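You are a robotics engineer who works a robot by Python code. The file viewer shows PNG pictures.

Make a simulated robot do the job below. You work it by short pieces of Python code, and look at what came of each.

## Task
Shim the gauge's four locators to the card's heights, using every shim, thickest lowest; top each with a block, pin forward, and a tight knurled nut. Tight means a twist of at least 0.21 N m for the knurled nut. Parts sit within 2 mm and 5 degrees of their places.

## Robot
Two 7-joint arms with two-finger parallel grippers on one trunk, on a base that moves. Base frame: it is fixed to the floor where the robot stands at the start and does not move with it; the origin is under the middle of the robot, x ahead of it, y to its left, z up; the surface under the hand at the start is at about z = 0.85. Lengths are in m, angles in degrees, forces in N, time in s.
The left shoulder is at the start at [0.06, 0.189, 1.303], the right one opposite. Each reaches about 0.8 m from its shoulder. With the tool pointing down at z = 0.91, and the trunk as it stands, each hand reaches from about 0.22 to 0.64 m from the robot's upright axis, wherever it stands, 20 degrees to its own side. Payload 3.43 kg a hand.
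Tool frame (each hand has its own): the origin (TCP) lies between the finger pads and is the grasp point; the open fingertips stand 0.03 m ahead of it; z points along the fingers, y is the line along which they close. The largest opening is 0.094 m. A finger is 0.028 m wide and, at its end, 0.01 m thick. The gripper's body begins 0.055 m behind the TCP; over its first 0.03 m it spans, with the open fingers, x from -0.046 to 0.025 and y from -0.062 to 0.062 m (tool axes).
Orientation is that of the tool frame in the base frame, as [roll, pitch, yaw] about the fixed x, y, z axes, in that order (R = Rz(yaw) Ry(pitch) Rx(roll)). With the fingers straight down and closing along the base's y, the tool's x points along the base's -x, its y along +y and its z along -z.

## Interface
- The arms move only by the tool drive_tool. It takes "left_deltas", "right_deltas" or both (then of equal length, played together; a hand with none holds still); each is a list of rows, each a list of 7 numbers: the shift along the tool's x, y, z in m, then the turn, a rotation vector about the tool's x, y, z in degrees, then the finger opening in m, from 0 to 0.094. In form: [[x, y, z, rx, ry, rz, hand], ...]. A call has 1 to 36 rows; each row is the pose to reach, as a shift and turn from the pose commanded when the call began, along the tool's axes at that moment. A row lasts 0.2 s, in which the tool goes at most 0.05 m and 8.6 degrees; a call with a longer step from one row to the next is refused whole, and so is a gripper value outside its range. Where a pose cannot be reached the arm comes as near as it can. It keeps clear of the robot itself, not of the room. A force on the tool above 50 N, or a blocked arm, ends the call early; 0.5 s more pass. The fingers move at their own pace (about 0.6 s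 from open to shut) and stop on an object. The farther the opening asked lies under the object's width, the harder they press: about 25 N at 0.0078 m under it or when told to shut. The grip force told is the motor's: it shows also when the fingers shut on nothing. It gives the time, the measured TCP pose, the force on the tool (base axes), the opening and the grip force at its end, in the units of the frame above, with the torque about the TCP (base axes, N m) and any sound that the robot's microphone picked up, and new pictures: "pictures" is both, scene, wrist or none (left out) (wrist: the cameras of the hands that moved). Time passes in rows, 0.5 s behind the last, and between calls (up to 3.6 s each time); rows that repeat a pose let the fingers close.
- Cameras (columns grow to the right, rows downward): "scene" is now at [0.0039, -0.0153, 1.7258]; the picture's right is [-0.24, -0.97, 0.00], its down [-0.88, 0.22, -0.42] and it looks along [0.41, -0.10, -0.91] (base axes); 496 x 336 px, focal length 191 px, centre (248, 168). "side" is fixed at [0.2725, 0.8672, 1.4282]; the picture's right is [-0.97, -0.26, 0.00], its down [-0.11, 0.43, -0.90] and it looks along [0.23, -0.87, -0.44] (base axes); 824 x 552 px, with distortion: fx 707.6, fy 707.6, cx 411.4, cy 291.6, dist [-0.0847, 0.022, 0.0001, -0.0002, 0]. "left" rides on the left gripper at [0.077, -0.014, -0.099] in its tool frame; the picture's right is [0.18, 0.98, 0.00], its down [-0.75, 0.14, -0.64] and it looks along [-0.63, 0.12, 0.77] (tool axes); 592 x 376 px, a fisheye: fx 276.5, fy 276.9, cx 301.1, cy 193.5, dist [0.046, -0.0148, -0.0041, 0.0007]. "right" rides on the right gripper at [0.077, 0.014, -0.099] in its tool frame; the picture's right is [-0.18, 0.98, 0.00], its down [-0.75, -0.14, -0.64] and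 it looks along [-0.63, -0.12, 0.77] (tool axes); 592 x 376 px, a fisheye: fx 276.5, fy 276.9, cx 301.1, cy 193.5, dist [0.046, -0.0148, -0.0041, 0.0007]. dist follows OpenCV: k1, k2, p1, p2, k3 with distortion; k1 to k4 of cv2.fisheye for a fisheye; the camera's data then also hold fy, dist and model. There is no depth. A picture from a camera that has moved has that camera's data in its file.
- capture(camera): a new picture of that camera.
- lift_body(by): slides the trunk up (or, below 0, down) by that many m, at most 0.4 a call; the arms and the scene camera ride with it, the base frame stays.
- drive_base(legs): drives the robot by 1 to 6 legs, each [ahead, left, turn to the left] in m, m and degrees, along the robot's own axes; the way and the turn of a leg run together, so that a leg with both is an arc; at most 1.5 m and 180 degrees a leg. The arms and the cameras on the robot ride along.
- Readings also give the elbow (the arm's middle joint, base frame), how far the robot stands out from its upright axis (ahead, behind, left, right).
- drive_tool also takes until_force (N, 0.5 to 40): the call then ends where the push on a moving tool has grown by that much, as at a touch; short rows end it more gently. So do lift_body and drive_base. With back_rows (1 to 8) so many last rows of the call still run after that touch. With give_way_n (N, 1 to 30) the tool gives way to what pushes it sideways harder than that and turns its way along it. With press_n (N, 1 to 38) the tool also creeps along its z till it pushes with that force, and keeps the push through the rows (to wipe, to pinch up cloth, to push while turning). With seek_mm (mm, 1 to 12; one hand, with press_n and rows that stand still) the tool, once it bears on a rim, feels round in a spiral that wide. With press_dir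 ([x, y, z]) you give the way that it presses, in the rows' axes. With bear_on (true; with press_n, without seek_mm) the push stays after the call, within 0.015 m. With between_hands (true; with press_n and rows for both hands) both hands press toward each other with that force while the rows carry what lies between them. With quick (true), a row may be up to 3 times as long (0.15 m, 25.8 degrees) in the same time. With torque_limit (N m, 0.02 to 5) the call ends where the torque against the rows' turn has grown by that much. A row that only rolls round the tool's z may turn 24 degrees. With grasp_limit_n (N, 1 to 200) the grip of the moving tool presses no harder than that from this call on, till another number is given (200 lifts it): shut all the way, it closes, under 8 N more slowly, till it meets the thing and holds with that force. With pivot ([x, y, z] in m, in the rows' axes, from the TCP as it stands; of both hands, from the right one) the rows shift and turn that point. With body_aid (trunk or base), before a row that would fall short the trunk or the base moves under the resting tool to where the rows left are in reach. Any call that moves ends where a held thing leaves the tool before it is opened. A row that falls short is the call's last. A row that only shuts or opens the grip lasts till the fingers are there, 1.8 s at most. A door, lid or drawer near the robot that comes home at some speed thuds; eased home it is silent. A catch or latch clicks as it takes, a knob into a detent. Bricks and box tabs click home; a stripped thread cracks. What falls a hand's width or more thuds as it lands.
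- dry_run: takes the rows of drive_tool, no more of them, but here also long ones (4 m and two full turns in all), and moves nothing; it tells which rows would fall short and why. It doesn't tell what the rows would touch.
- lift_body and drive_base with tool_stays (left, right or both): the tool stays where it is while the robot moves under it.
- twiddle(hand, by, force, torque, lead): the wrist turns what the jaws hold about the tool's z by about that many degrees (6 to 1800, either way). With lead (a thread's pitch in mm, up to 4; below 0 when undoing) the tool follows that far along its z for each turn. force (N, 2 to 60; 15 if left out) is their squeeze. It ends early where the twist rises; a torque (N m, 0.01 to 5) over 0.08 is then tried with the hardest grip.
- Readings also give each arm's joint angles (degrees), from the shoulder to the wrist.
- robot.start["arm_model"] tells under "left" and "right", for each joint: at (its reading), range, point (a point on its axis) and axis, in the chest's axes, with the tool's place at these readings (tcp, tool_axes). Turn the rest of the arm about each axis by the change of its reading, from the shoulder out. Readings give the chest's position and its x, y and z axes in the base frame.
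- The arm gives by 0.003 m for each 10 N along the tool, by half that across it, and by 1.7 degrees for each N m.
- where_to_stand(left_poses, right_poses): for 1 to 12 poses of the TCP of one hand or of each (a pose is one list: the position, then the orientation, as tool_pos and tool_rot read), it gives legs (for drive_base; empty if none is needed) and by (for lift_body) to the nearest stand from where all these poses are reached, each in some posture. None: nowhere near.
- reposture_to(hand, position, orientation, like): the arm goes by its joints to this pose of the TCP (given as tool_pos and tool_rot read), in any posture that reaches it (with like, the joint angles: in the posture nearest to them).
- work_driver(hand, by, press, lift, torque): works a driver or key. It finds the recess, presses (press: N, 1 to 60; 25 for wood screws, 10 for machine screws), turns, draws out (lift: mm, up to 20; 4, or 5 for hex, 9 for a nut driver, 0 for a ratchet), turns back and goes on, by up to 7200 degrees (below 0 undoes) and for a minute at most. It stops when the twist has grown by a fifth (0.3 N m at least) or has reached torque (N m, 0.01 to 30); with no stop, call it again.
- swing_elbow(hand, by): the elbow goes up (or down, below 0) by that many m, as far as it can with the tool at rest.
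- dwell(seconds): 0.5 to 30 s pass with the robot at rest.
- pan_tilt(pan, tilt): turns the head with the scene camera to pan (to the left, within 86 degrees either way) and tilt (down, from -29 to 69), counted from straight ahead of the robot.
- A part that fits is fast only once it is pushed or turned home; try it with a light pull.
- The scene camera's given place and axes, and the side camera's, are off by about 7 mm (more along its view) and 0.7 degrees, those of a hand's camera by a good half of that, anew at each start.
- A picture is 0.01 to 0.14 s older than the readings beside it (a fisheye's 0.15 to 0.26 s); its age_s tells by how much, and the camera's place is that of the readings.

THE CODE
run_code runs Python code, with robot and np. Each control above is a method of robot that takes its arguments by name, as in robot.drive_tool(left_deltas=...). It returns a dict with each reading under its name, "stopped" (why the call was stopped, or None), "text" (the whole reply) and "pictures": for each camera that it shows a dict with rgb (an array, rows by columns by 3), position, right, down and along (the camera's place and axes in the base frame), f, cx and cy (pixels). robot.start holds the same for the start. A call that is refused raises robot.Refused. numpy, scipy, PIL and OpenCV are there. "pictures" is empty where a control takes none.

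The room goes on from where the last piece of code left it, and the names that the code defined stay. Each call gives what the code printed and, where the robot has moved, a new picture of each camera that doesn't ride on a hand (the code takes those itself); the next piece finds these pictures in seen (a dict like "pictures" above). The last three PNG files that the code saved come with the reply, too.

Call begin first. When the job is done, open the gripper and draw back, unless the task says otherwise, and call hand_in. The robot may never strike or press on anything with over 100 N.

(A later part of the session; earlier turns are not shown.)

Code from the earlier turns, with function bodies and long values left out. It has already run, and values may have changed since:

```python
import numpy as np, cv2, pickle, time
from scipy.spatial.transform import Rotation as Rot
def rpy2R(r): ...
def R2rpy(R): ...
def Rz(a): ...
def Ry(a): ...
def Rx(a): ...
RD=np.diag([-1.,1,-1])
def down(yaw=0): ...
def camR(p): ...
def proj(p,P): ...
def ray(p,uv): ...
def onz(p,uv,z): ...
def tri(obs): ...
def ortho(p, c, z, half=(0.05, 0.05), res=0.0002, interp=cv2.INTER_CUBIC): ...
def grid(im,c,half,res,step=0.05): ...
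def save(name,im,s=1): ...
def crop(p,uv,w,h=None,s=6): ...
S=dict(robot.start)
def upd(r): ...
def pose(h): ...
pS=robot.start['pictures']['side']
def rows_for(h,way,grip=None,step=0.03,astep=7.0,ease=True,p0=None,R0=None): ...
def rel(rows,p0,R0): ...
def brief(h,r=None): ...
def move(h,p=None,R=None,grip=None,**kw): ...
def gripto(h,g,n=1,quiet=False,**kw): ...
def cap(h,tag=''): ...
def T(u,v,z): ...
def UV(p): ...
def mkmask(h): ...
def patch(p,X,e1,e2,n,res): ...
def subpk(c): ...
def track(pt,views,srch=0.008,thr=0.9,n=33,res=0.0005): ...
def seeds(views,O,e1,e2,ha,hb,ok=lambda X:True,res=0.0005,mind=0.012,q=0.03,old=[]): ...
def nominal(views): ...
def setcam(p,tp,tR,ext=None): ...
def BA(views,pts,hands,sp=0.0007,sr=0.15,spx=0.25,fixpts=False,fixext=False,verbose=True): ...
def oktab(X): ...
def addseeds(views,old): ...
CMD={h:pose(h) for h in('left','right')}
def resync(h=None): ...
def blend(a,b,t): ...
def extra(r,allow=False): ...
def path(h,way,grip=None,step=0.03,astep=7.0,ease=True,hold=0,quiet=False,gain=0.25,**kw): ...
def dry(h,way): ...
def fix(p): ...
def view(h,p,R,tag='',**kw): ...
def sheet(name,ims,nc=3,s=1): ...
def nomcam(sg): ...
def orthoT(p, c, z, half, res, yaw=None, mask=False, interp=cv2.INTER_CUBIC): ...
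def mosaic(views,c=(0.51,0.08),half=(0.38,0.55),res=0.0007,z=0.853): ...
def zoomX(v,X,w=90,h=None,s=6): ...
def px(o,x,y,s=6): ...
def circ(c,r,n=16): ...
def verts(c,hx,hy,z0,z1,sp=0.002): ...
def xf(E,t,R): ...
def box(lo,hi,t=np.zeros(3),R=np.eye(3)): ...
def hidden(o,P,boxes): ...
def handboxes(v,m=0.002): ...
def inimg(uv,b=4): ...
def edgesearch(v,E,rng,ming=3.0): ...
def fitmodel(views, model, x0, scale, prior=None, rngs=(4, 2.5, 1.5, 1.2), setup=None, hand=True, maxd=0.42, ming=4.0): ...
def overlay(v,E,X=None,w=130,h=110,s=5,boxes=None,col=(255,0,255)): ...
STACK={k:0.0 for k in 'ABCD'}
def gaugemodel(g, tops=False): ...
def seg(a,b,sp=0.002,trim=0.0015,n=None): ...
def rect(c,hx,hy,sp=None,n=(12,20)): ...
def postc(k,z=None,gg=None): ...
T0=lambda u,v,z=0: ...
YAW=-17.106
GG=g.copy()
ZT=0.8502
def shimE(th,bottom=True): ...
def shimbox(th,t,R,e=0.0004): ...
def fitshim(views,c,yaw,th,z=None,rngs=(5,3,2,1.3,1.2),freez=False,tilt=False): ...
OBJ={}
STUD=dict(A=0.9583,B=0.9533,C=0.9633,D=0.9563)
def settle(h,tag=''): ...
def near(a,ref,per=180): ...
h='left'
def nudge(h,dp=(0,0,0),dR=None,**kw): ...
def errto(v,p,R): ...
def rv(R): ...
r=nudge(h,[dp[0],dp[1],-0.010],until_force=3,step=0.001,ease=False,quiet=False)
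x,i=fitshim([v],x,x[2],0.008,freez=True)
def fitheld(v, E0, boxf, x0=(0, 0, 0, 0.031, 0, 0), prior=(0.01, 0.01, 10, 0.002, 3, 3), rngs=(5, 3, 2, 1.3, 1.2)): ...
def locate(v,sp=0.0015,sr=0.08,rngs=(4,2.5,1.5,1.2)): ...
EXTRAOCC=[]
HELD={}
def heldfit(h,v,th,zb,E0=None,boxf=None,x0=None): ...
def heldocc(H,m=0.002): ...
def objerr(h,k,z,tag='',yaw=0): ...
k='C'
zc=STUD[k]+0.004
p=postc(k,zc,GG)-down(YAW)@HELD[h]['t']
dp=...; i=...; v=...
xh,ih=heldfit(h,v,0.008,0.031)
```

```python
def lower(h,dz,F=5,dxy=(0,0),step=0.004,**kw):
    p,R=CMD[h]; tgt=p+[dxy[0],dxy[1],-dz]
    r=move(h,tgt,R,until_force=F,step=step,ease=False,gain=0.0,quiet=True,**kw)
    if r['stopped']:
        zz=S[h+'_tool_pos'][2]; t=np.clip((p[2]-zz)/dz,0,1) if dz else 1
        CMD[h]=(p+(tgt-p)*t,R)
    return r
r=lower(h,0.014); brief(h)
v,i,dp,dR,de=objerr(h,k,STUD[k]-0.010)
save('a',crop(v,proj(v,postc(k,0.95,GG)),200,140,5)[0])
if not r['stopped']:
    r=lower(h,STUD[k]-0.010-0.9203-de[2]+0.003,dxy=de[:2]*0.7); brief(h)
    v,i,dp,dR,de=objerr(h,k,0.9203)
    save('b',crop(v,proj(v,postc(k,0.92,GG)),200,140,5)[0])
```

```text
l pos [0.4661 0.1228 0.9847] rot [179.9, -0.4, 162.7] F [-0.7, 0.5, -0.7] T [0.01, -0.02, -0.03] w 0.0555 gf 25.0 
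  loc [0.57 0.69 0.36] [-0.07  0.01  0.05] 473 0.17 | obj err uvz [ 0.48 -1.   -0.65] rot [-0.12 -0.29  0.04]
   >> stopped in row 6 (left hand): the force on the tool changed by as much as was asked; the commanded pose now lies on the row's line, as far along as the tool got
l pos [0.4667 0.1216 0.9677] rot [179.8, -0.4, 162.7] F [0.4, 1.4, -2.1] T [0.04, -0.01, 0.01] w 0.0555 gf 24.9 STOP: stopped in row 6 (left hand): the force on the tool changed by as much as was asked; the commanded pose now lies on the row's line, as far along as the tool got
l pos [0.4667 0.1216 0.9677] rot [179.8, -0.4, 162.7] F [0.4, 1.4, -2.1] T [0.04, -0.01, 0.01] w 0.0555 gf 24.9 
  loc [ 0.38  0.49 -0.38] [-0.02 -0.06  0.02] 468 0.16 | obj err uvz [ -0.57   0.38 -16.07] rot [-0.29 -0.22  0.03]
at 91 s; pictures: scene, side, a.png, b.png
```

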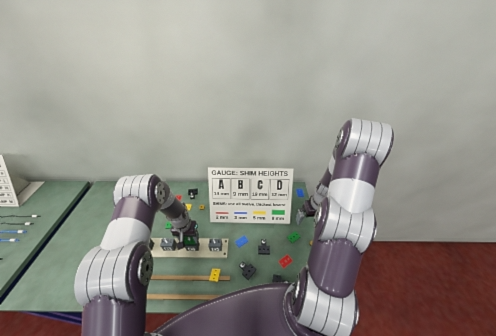

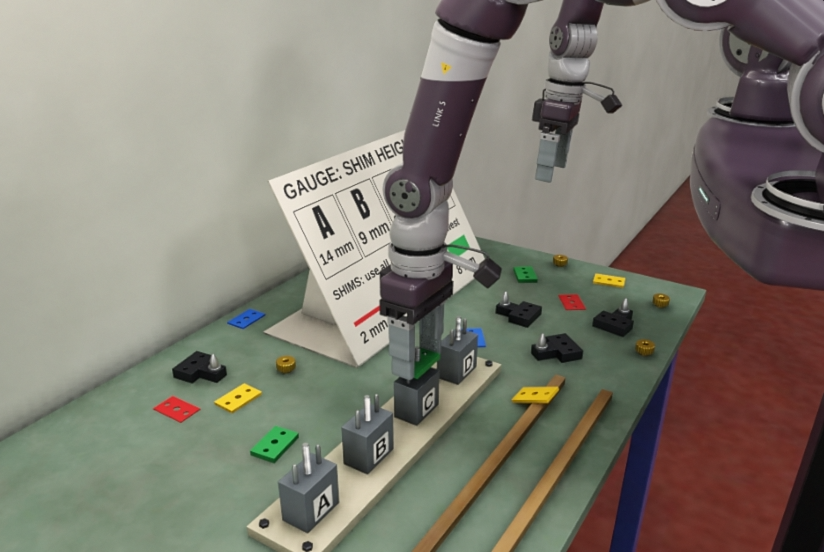

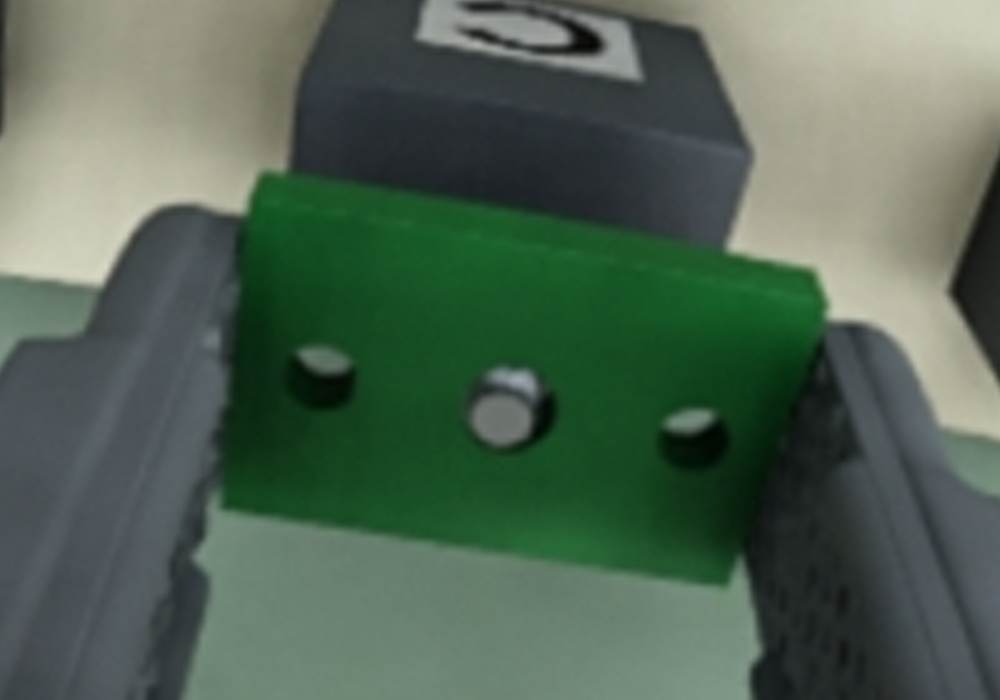

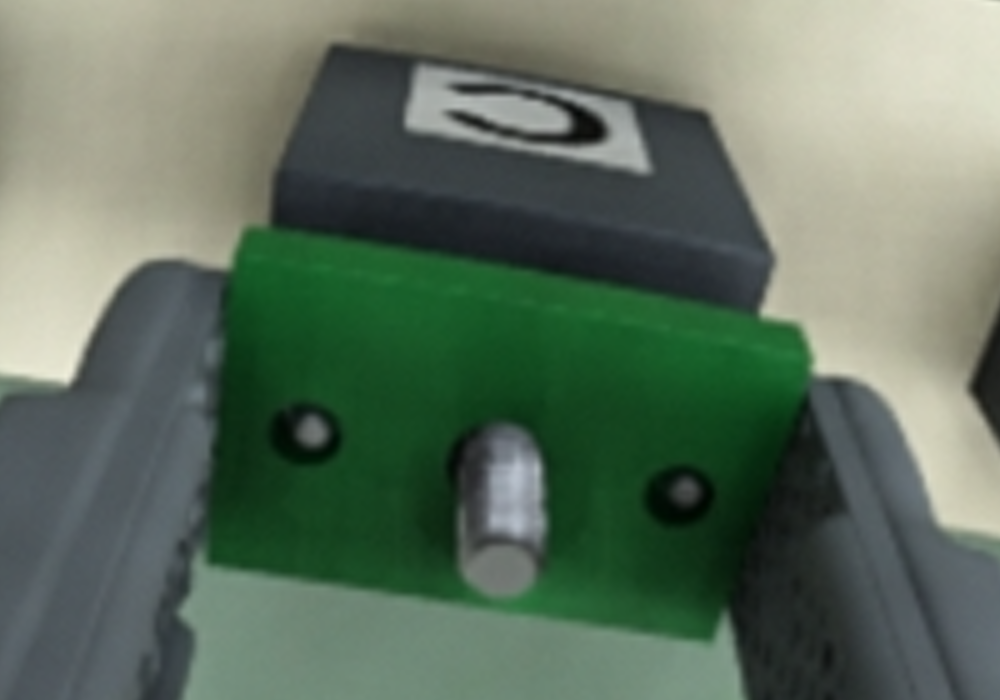

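```python
r=lower(h,0.016+0.002,F=7,dxy=de[:2]*0.8,step=0.003); brief(h)
v,i,dp,dR,de=objerr(h,k,0.9203)
save('b',crop(v,proj(v,postc(k,0.92,GG)),200,140,5)[0])
if abs(de[2])<0.0015:
    gripto(h,0.066,n=2); nudge(h,[0,0,0.06],step=0.02,quiet=False); STACK[k]+=0.008; HELD[h]=None
    v=settle(h); locate(v); x,i=fitshim([v],postc(k,None,GG),YAW,0.008,z=0.9203); print(UV(np.r_[x[:2],0]-postc(k,0,GG))*1000,x[2]-YAW)
    save('a',overlay(v,i['E'],None,140,110,6,i['B']))
```

```text
>> stopped in row 6 (left hand): the force on the tool changed by as much as was asked; the commanded pose now lies on the row's line, as far along as the tool got
l pos [0.4657 0.1222 0.9592] rot [179.8, -0.4, 162.7] F [1.1, 2.0, -1.4] T [-0.01, -0.01, 0.02] w 0.0555 gf 24.3 STOP: stopped in row 6 (left hand): the force on the tool changed by as much as was asked; the commanded pose now lies on the row's line, as far along as the tool got
l pos [0.4657 0.1222 0.9592] rot [179.8, -0.4, 162.7] F [1.1, 2.0, -1.4] T [-0.01, -0.01, 0.02] w 0.0555 gf 24.3 
  loc [-0.6  -0.64  0.24] [-0.04  0.06  0.01] 437 0.14 | obj err uvz [ 0.15  0.33 -7.2 ] rot [-0.16 -0.37  0.05]
at 93 s; pictures: scene, side, b.png
```

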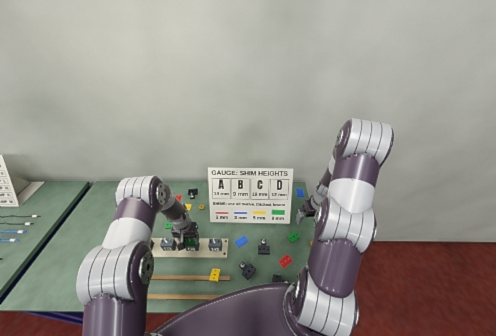

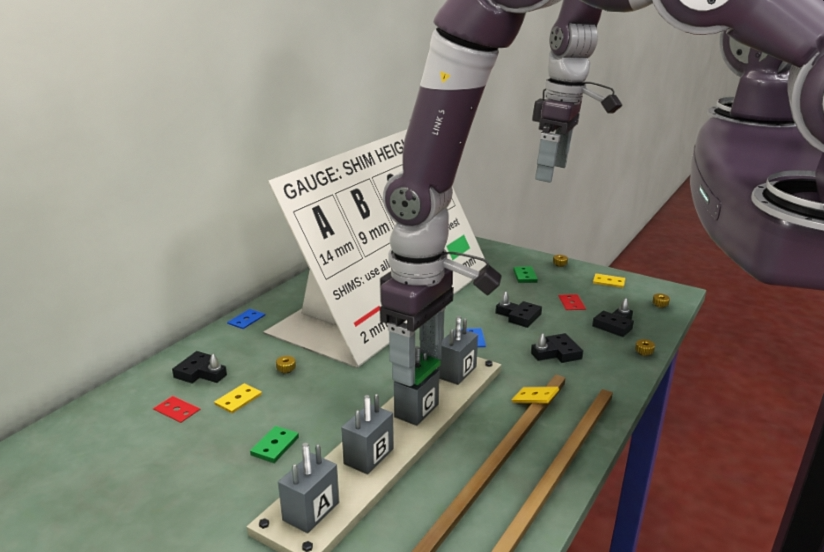

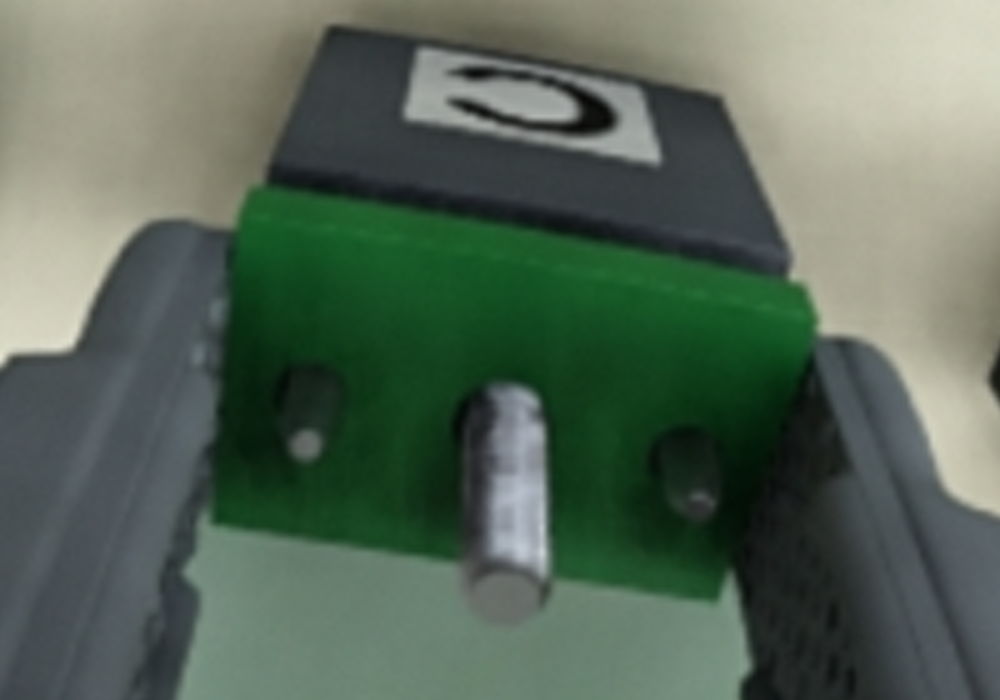

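```python
r=lower(h,0.0072,F=14,dxy=de[:2]*0.8,step=0.002); brief(h)
v,i,dp,dR,de=objerr(h,k,0.9203)
xh,ih=heldfit(h,v,0.008,0.031); print(xh,ih['med'])
save('b',crop(v,proj(v,postc(k,0.92,GG)),200,140,5)[0])
if abs(de[2])<0.002:
    gripto(h,0.066,n=2); nudge(h,[0,0,0.06],step=0.02,quiet=False); STACK[k]+=0.008; HELD[h]=None
    v=settle(h); locate(v); x,i=fitshim([v],postc(k,None,GG),YAW,0.008,z=0.9203); print(UV(np.r_[x[:2],0]-postc(k,0,GG))*1000,x[2]-YAW)
    save('a',overlay(v,i['E'],None,140,110,6,i['B']))
```

```text
l pos [0.4668 0.1199 0.9531] rot [179.8, -0.4, 162.7] F [1.0, 1.6, -0.9] T [0.09, -0.01, -0.02] w 0.0555 gf 25.0 
  loc [-0.8   1.04  0.26] [-0.02  0.03  0.07] 440 0.13 | obj err uvz [-0.25  0.34 -1.12] rot [-0.17 -0.37  0.05]
[-0.0003  0.0002  0.1651  0.0314  0.0086  0.1899] 0.3637119807756225
l pos [0.4651 0.1206 0.9522] rot [179.9, -0.4, 162.7] F [-0.9, 0.5, -0.5] T [0.01, -0.01, 0.0] w 0.0667 gf 0.0 
l pos [0.4632 0.1232 1.0109] rot [179.8, -0.3, 162.7] F [0.7, 0.1, -0.7] T [-0.02, -0.04, -0.03] w 0.0667 gf 0.1 
[ 0.0586 -0.399   0.    ] -0.2226785188797642
at 98 s; pictures: scene, side, b.png, a.png
```

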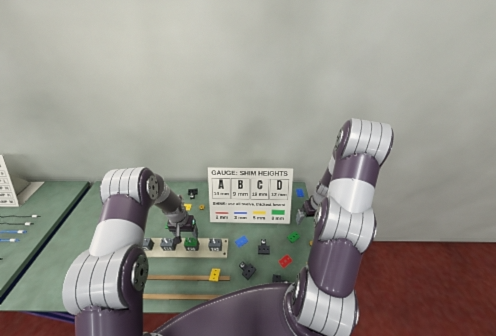

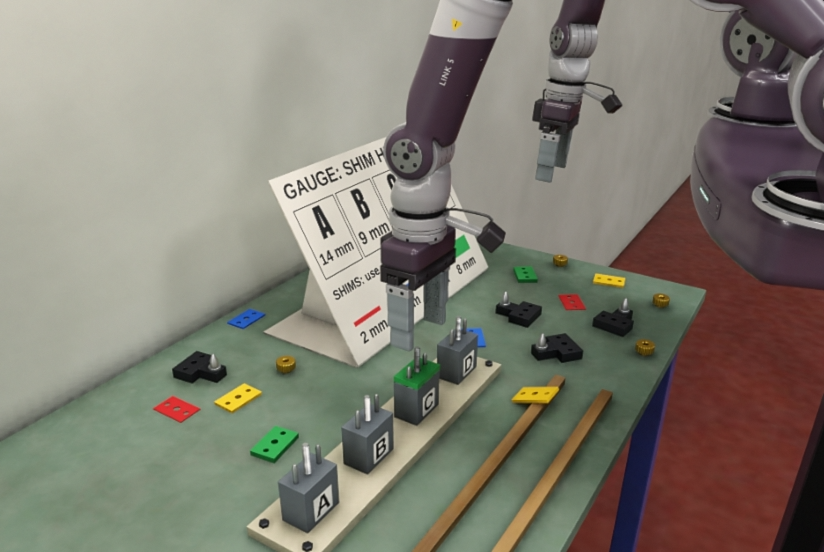

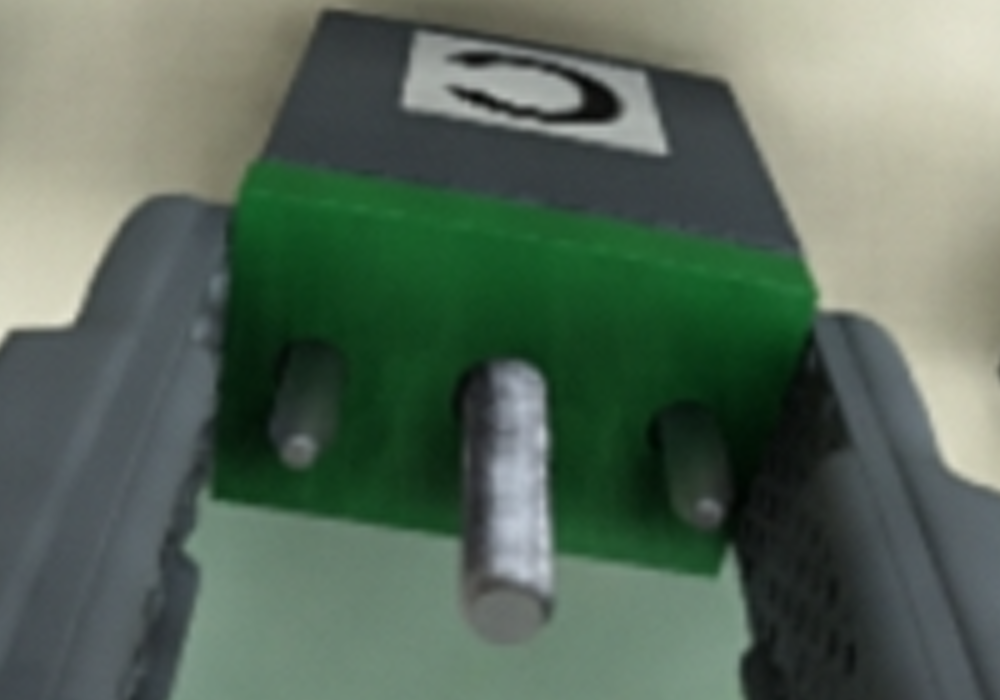

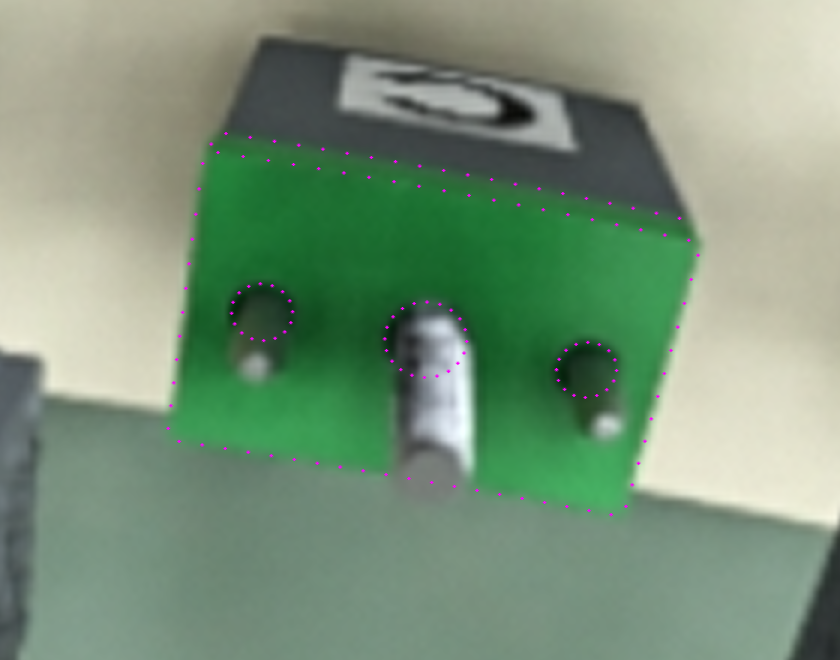

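```python
def repo(h,p,R,like=None):
    kw={} if like is None else dict(like=[float(a) for a in like])
    r=upd(robot.reposture_to(hand=h,position=[float(a) for a in p],orientation=[float(a) for a in R2rpy(R)],**kw)); extra(r); resync(h); brief(h,r); print('  joints',S[h+'_joint angles']); return r
nudge('right',T(-0.04,0,0.05))
repo('right',T(0.36,-0.25,1.12),down(YAW),like=[25,20,15,110,0,35,-8])
r=upd(robot.pan_tilt(pan=-86,tilt=69)); save('a',r['pictures']['scene']['rgb'],2.5)
repo_=None
move('right',T(0.20,-0.46,1.10),down(YAW+150))
v=settle('right'); save('b',v['rgb'],2); print(S['right_joint angles'],S['stands out'])
for nm,P in dict(y1=(0.643,0.348,0),r1=(0.698,0.412,90),k4=(0.762,0.327,0),b2=(0.795,0.171,0)).items():
    print(nm,robot.where_to_stand(left_poses=[list(map(float,T(P[0],P[1],0.88)))+list(map(float,R2rpy(down(YAW+P[2]))))])['text'])
for nm,P in dict(b3=(0.751,-0.319,90),r3=(0.785,-0.103,0)).items():
    print(nm,robot.where_to_stand(right_poses=[list(map(float,T(P[0],P[1],0.88)))+list(map(float,R2rpy(down(YAW+P[2]))))])['text'])
```

```text
>> right hand out of reach, approached as far as the arm can: row 3 (row 3: joint 5 at its end (1 is at the shoulder); short by 0.019 m and 0.0 degrees)
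r pos [ 0.3331 -0.386   1.097 ] rot [178.8, 4.2, 170.3] F [-0.6, -0.6, -0.4] T [0.02, 0.03, 0.0] w 0.0941 gf 0.1 
r pos [ 0.2707 -0.3449  1.1195] rot [-179.9, 0.0, 163.1] F [0.1, 0.3, 0.6] T [-0.01, 0.01, 0.0] w 0.0941 gf 0.1 
  joints [36.5, 17.1, 11.4, 135.8, -0.4, 15.5, -19.0]
   >> right hand out of reach, approached as far as the arm can: row 18 (row 18: joint 4, 7 at its end (1 is at the shoulder); short by 0.007 m and 3.0 degrees)
r pos [ 0.1089 -0.4608  1.1065] rot [179.4, -0.1, -84.2] F [0.4, 0.2, -0.1] T [0.01, -0.04, -0.04] w 0.0941 gf 0.0 
[79.8, 21.4, 14.4, 130.9, -2.1, 13.3, -173.4] [0.513, 0.23, 0.263, 0.566]
y1 legs: [[0.15, 0.15, 0.0], [0.0, 0.0, -15.0]]
by: -0.2
r1 legs: [[0.15, 0.375, 0.0], [0.0, 0.0, -90.0]]
by: -0.2
k4 legs: None
by: None
b2 legs: None
by: None
b3 legs: [[0.075, -0.675, 0.0], [0.0, 0.0, 60.0]]
by: 0.0
r3 legs: None
by: None
at 109 s; pictures: scene, side, a.png, b.png
```

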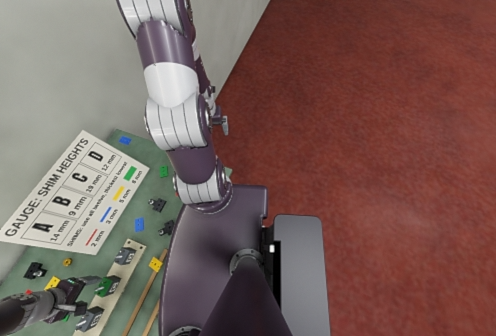

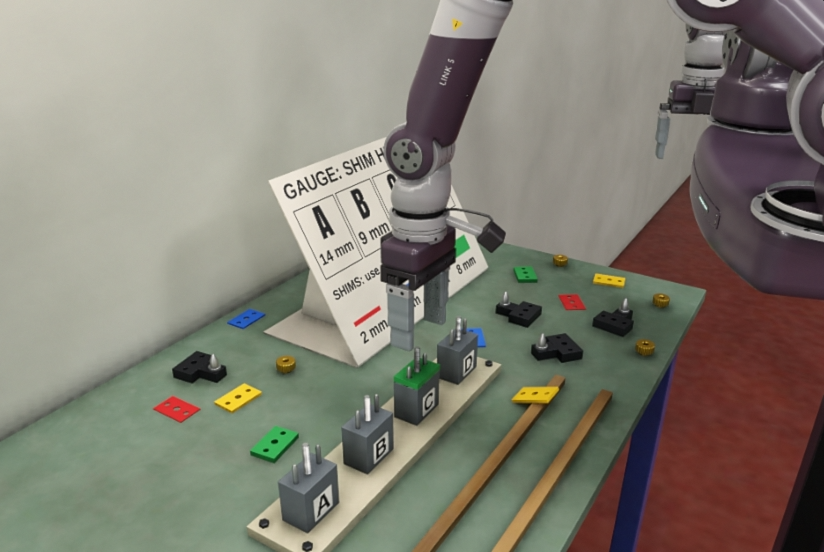

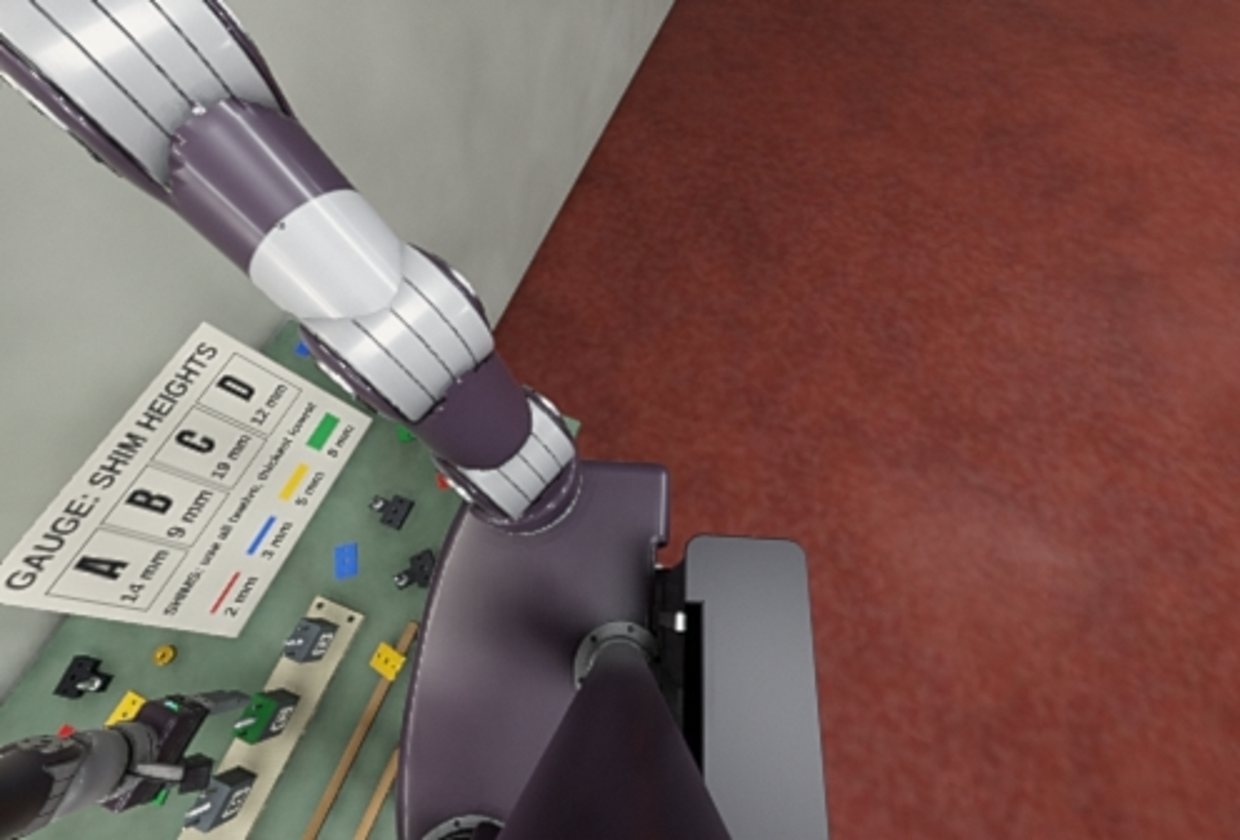

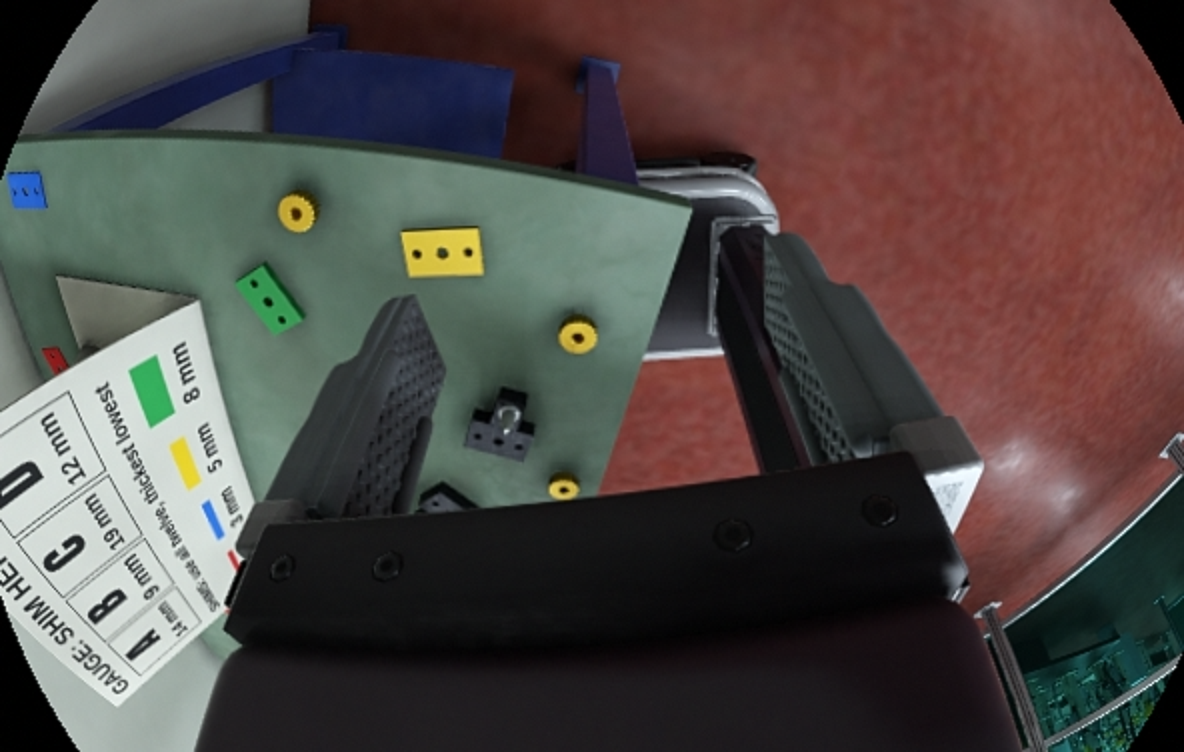

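```python
vb1=v
P2=lambda x,y,s=2:(np.array([x,y])+.5)/s-.5
print('front foot',UV(onz(v,P2(600,68),0.0)),'back foot',UV(onz(v,P2(330,38),0.0)))
for z in (0.1,0.15,0.2,0.25): print(z,'shelf corner',UV(onz(v,P2(514,70),z)),'shelf at leg',UV(onz(v,P2(300,48),z)))
for y in (0.0,0.1,0.2):
    d=ray(pS,np.array([790.,303])); t=(y-pS['position'][1])/d[1]; print('chest bottom',pS['position']+t*d)
R=Rz(YAW+90)@Ry(-25)@RD
dry('right',[(T(0.30,-0.58,0.98),R)])
move('right',T(0.30,-0.58,1.08),Rz(YAW+90)@RD); move('right',T(0.30,-0.58,0.98),Rz(YAW+90)@Ry(12)@RD)
v=settle('right'); save('b',v['rgb'],2); print(S['right_joint angles'],S['stands out']); vb2=v
```

```text
front foot [ 0.2096 -0.3407  0.    ] back foot [ 0.7951 -0.33    0.    ]
0.1 shelf corner [ 0.3728 -0.318   0.1   ] shelf at leg [ 0.8167 -0.3199  0.1   ]
0.15 shelf corner [ 0.3675 -0.3256  0.15  ] shelf at leg [ 0.7914 -0.3275  0.15  ]
0.2 shelf corner [ 0.3622 -0.3332  0.2   ] shelf at leg [ 0.7661 -0.335   0.2   ]
0.25 shelf corner [ 0.3569 -0.3408  0.25  ] shelf at leg [ 0.7408 -0.3425  0.25  ]
chest bottom [0.0101 0.     1.0312]
chest bottom [0.0403 0.1    1.077 ]
chest bottom [0.0706 0.2    1.1228]
right hand would fall short: row 1 (row 1: joint 3, 7 at its end (1 is at the shoulder); short by 0.144 m and 22.0 degrees; no clear posture reaches the last pose from here; it does with the base -0.071 m ahead and -0.071 to the left; it does with the tool turned by [-4.0, -13.0, -6.0] degrees about the base axes; with body_aid the robot looks for a place from which the rows are in reach)
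r pos [ 0.1151 -0.6411  1.0773] rot [-179.9, 0.2, -107.5] F [-0.3, 0.5, 0.2] T [-0.01, -0.02, 0.01] w 0.0941 gf 0.1 
r pos [ 0.1167 -0.6431  0.9788] rot [179.9, -12.0, -107.4] F [0.0, 0.7, -0.4] T [-0.01, 0.01, 0.02] w 0.0941 gf 0.1 
[80.5, 54.3, 16.9, 88.5, -29.8, 11.0, -124.2] [0.513, 0.23, 0.262, 0.715]
at 113 s; pictures: scene, side, b.png
```

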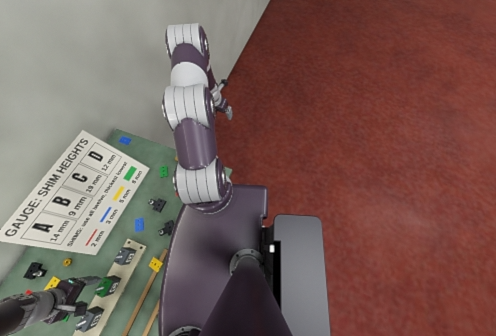

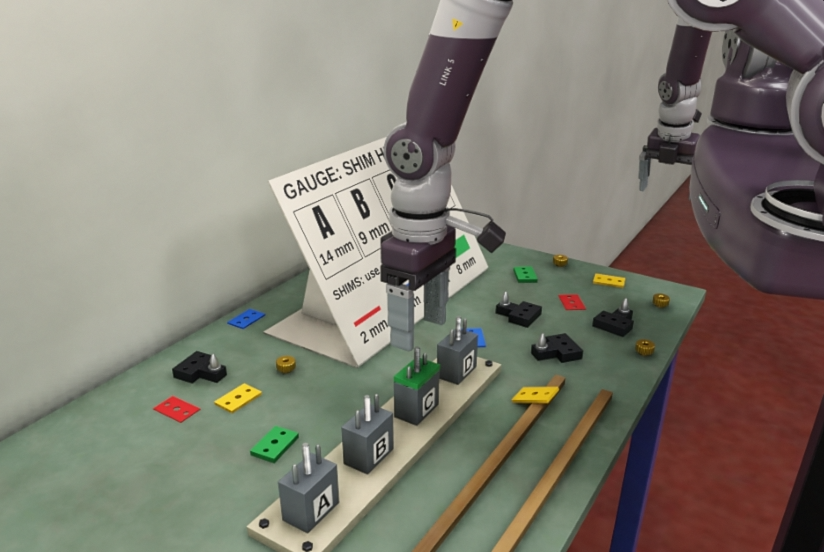

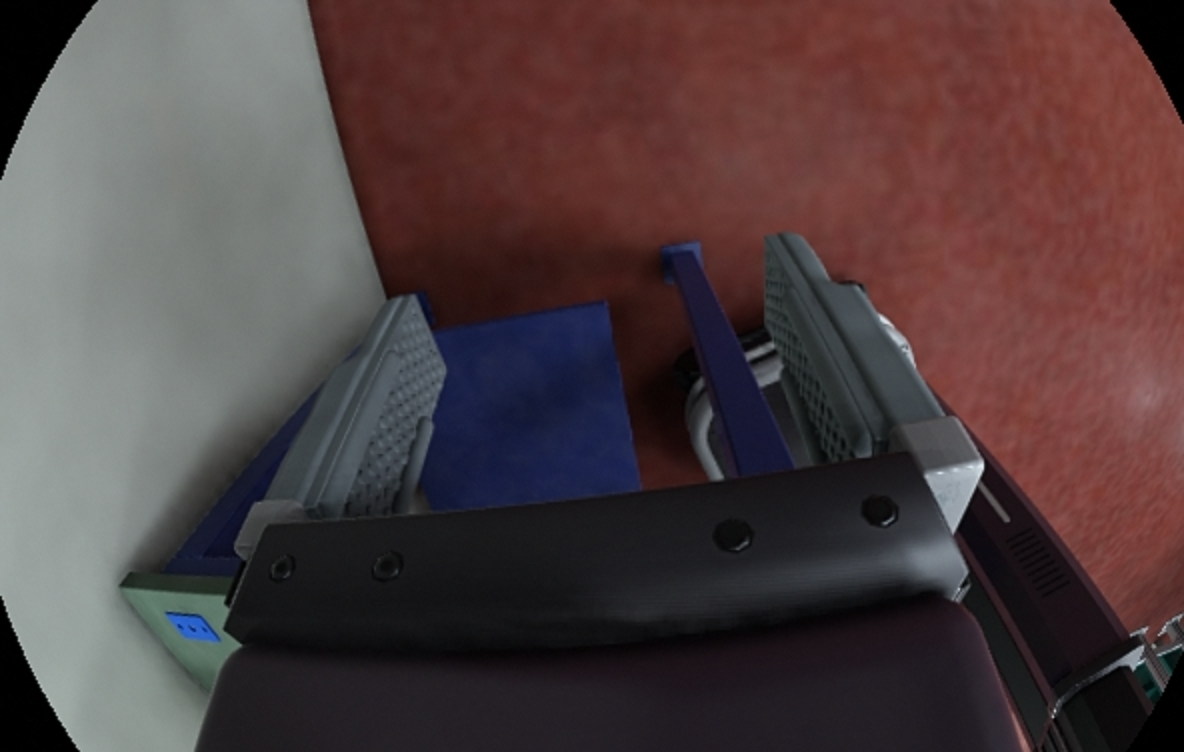

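```python
lib6=r'''
ZTR=1.04
def goto(h,p,R,zt=None,grip=None,hold=1,**kw):
    zt=ZTR if zt is None else zt
    c=CMD[h][0]; way=[]
    if c[2]<zt-0.002: way.append(([c[0],c[1],zt],None))
    way.append(([p[0],p[1],max(zt,p[2])],R,grip))
    if p[2]<zt-0.002: way.append((p,R))
    r=path(h,way,hold=hold,**kw)
    if r['stopped'] or r['short']: raise RuntimeError('goto failed')
    return r
def yawonly(dR): return Rz(rv(dR)[2])
def tiltfix(dR,lim=0.45):
    a=rv(dR); 
    if np.hypot(a[0],a[1])<lim: a[:2]=0
    else: a[:2]*=0.7
    return Rot.from_rotvec(a,degrees=True).as_matrix()
def pick(h,x,th,yref=None,z0=None,open_=0.072,fit=None,squeeze=0.046,up=None,zt=None,hover=0.035):
    z0=ZT if z0 is None else z0
    yw=near(x[2],YAW if yref is None else yref); x=np.array(x,float); x[2]=yw
    fit=fit or (lambda v,x,rngs: fitshim([v],x,x[2],th,z=z0,rngs=rngs))
    goto(h,[x[0],x[1],z0+0.03+hover],down(yw),grip=open_,quiet=True,zt=zt)
    v=settle(h); x,i=fit(v,x,(8,5,3,2,1.3,1.2)); print('  seen',UV([x[0],x[1],0])[:2],round(x[2]-YAW,1),i['n'],round(i['med'],2))
    save('p0',overlay(v,i['E'],None,200,140,4,i['B']))
    if i['med']>0.45 or i['n']<60: raise RuntimeError('bad fit')
    dp,dR=errto(v,[x[0],x[1],z0+0.03+0.006],down(x[2])); 
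    r=nudge(h,dp,dR,hold=1,until_force=6,step=0.01,ease=False)
    if r['stopped'] or r['short']: raise RuntimeError('stopped on the way down')
    v=settle(h); x,i=fit(v,x,(3,2,1.3,1.2)); dp,dR=errto(v,[x[0],x[1],z0+0.03],down(x[2])); print('  err',(dp*1000).round(1),rv(dR).round(2))
    nudge(h,[dp[0],dp[1],dp[2]+0.003],tiltfix(dR,0.3),hold=1)
    r=lower(h,0.007,F=3,step=0.001)
    if not r['stopped']: raise RuntimeError('no touch')
    up=(0.0008 if th>=0.005 else 0.0) if up is None else up
    if up: nudge(h,[0,0,up],hold=1)
    v=settle(h); x,i=fit(v,x,(3,2,1.3,1.2)); d=v['etR'].T@(np.array([x[0],x[1],z0])-v['etp']); print('  in tool',(d*1000).round(1),'F',S[h+'_mean force'])
    gripto(h,squeeze,n=2)
    zb=0.030+up+0.0002
    nudge(h,[0,0,0.025],step=0.01)
    v=settle(h); return v,zb,d
def sethold(h,v,th,zb,d=(0,0),E0=None,boxf=None,more=[],name='a'):
    xh,ih=heldfit(h,v,th,zb,E0,boxf,x0=(d[0],0,0,zb,0,0)); print('  held',(xh[[0,1,3]]*1000).round(2),xh[[2,4,5]].round(2),ih['n'],round(ih['med'],2),'w',S[h+'_gripper_width'])
    HELD[h]=dict(t=ih['t'],R=ih['R'],th=th,dyaw=xh[2],E0=E0,boxf=boxf,more=more,x=xh)
    if name: save(name,overlay(v,ih['E'],None,200,140,4,ih['B']))
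    return xh,ih
def place(h,k,yaw=0,open_=0.066,tol=0.0005):
    H=HELD[h]; zc=STUD[k]+0.004; seat=0.9203+STACK[k]
    p=postc(k,zc+0.004,GG)-down(YAW+yaw)@H['t']
    goto(h,p,down(YAW+yaw+H['dyaw']),quiet=True)
    for it in range(6):
        v,i,dp,dR,de=objerr(h,k,zc,yaw=yaw)
        if it==0:
            xh,ih=heldfit(h,v,H['th'],H['x'][3],H['E0'],H['boxf'],x0=H['x']); dd=(xh-H['x'])[:2]*1000; print('  slip',dd.round(2),round(ih['med'],2))
            if np.abs(dd).max()>0.8 or ih['med']>0.6: save('a',v['rgb'],2); raise RuntimeError('slipped')
        if i['med']>0.35: raise RuntimeError('bad loc')
        if np.hypot(*de[:2])<tol and abs(de[2])<0.002 and abs(rv(dR)[2])<0.4: break
        dR=tiltfix(dR); Rn=dR@v['etR']
        nudge(h,(postc(k,zc,GG)-Rn@H['t']-v['etp'])*(1 if it==0 else 0.8),dR,hold=1)
    r=lower(h,0.011-de[2],F=5,dxy=de[:2]*0.5,step=0.003)
    for it in range(6):
        v,i,dp,dR,de=objerr(h,k,seat,yaw=yaw)
        zb=seat-de[2]
        if zb>STUD[k]-0.002: save('a',crop(v,proj(v,postc(k,zb,GG)),200,140,5)[0]); raise RuntimeError('sits on the stud')
        if de[2]>-0.0016: break
        dz=-de[2]-0.0003
        if zb>0.946: dz=zb-0.938 if seat<0.936 else dz
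        r=lower(h,dz,F=10,dxy=de[:2]*0.6,step=0.003)
    else: save('a',crop(v,proj(v,postc(k,zb,GG)),200,140,5)[0]); raise RuntimeError('not down')
    save('b',crop(v,proj(v,postc(k,seat,GG)),200,140,4)[0])
    gripto(h,open_,n=2,quiet=True); 
    STACK[k]+=H['th']; HELD[h]=None
    c=CMD[h][0]; move(h,[c[0],c[1],1.02],None,step=0.02,quiet=True,hold=1)
    v=settle(h); locate(v)
    return v,seat
def checkshim(v,k,th,seat):
    x,i=fitshim([v],postc(k,None,GG),YAW,th,z=seat,rngs=(2.5,2,1.3,1.2),freez=True); print('  rests',(UV(np.r_[x[:2],x[3]]-postc(k,seat,GG))*1000).round(2),round(x[2]-YAW,2),round(i['med'],2),STACK)
    save('c',overlay(v,i['E'],None,140,110,5,i['B']))
'''
open('lib6.py','w').write(lib6); exec(lib6)
move('left',T(0.44,0.48,1.08),down(YAW))
h='right'
path(h,[(T(0.30,-0.56,1.08),down(YAW+90)),(T(0.40,-0.30,1.08),down(YAW+34))]); print(S['right_joint angles'])
v,zb,d=pick(h,OBJ['g3'],0.008)
sethold(h,v,0.008,zb,d);
```

```text
l pos [0.5617 0.3312 1.0789] rot [-179.8, -0.2, 163.1] F [0.3, 1.2, -0.2] T [0.03, 0.01, -0.01] w 0.0667 gf 0.1 
r pos [ 0.2938 -0.4014  1.0795] rot [179.9, -0.2, -163.0] F [-0.2, 0.5, -1.0] T [0.01, -0.01, 0.02] w 0.0941 gf 0.1 
[42.8, 29.9, 16.3, 120.0, 0.4, 13.9, -60.1]
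  seen [ 0.4691 -0.2349] 34.6 137 0.18
  err [ 0.3  1.2 -7.7] [-0.17 -0.1   0.03]
   >> stopped in row 6 (right hand): the force on the tool changed by as much as was asked; the commanded pose now lies on the row's line, as far along as the tool got
r pos [ 0.3794 -0.364   0.8805] rot [179.9, -0.1, -162.6] F [1.1, 1.1, 0.0] T [-0.05, -0.02, 0.01] w 0.072 gf 0.1 STOP: stopped in row 6 (right hand): the force on the tool changed by as much as was asked; the commanded pose now lies on the row's line, as far along as the tool got
  in tool [ 0.6  1.2 29.8] F [-0.41, -0.1, 0.35]
r pos [ 0.379  -0.3625  0.8793] rot [-179.9, -0.1, -162.6] F [-0.7, -1.0, -0.2] T [0.04, 0.02, 0.03] w 0.0553 gf 23.6 
  held [-0.07  0.52 30.69] [ 0.11  0.1  -0.04] 114 0.22 w 0.0553
at 131 s; pictures: scene, side, p0.png, a.png
```

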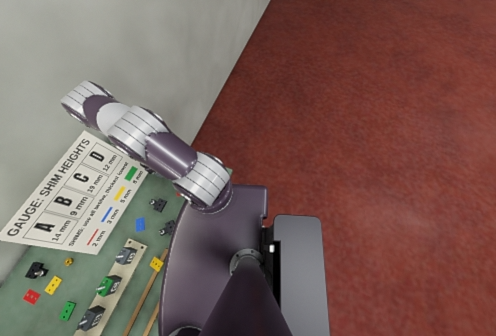

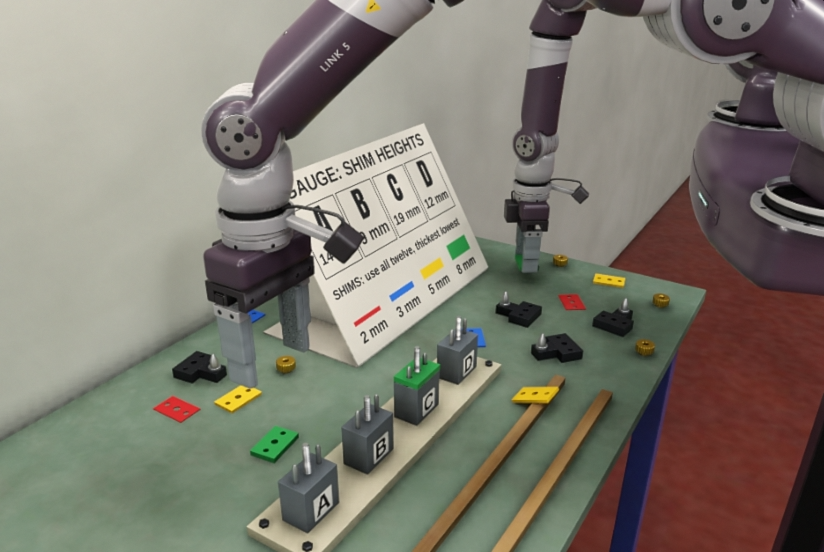

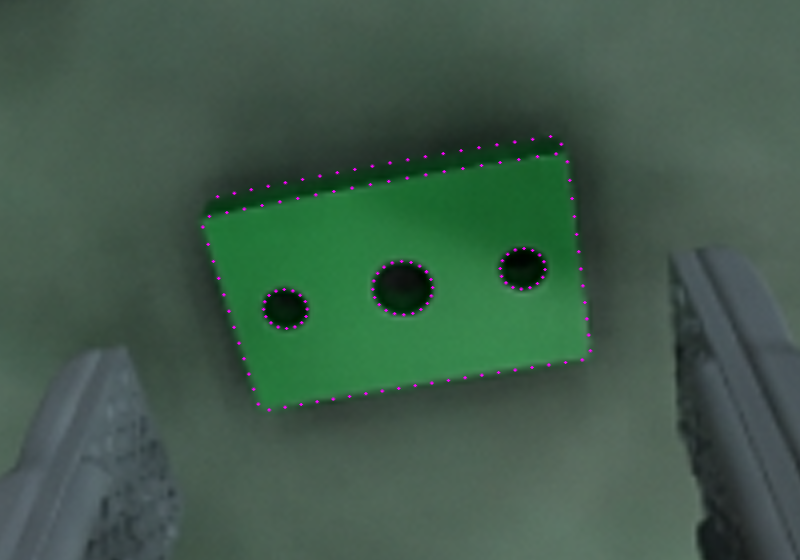

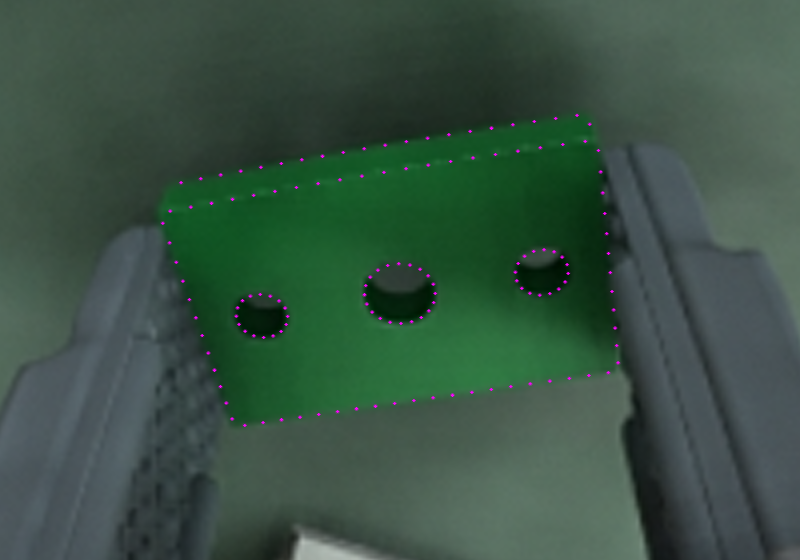

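```python
v,seat=place(h,'C'); checkshim(v,'C',0.008,seat); print(S['right_joint angles'])
```

```text
loc [ 0.63 -0.35  0.59] [ 0.07 -0.04  0.08] 462 0.14 | obj err uvz [ 0.19  0.83 -2.8 ] rot [-0.15 -0.19  0.02]
  slip [ 0.12 -0.09] 0.22
  loc [-0.59  0.44 -0.62] [0.06 0.01 0.08] 458 0.14 | obj err uvz [-0.5  -0.34 -0.66] rot [-0.15 -0.18  0.02]
  loc [-0.38  0.4  -0.69] [ 0.06 -0.    0.08] 459 0.14 | obj err uvz [-0.6  -0.39 -0.64] rot [-0.16 -0.17  0.01]
  loc [ 0.38 -0.7  -0.35] [ 0.04 -0.02  0.06] 458 0.13 | obj err uvz [-0.31  0.78  0.8 ] rot [-0.13 -0.21  0.02]
  loc [-0.2   0.44  0.2 ] [ 0.04 -0.03  0.06] 458 0.14 | obj err uvz [-0.14 -0.14  0.27] rot [-0.16 -0.18  0.02]
  loc [-0.21  0.37  0.34] [0.1  0.02 0.04] 433 0.12 | obj err uvz [  0.03   0.22 -28.32] rot [-0.16 -0.06  0.02]
  loc [-0.69  0.03 -0.4 ] [ 0.18  0.06 -0.  ] 412 0.12 | obj err uvz [ -0.31  -0.54 -10.12] rot [-0.17 -0.15  0.07]
  loc [-0.82  0.14 -0.08] [0.11 0.13 0.04] 399 0.11 | obj err uvz [-0.31 -0.04 -0.09] rot [-0.2  -0.19  0.08]
  rests [-0.41 -0.1   0.1 ] -0.25 0.22 {'A': 0.0, 'B': 0.0, 'C': 0.016, 'D': 0.0}
[-37.4, 63.8, 7.0, 67.7, 0.2, 41.3, 54.4]
at 152 s; pictures: scene, side, b.png, c.png
```

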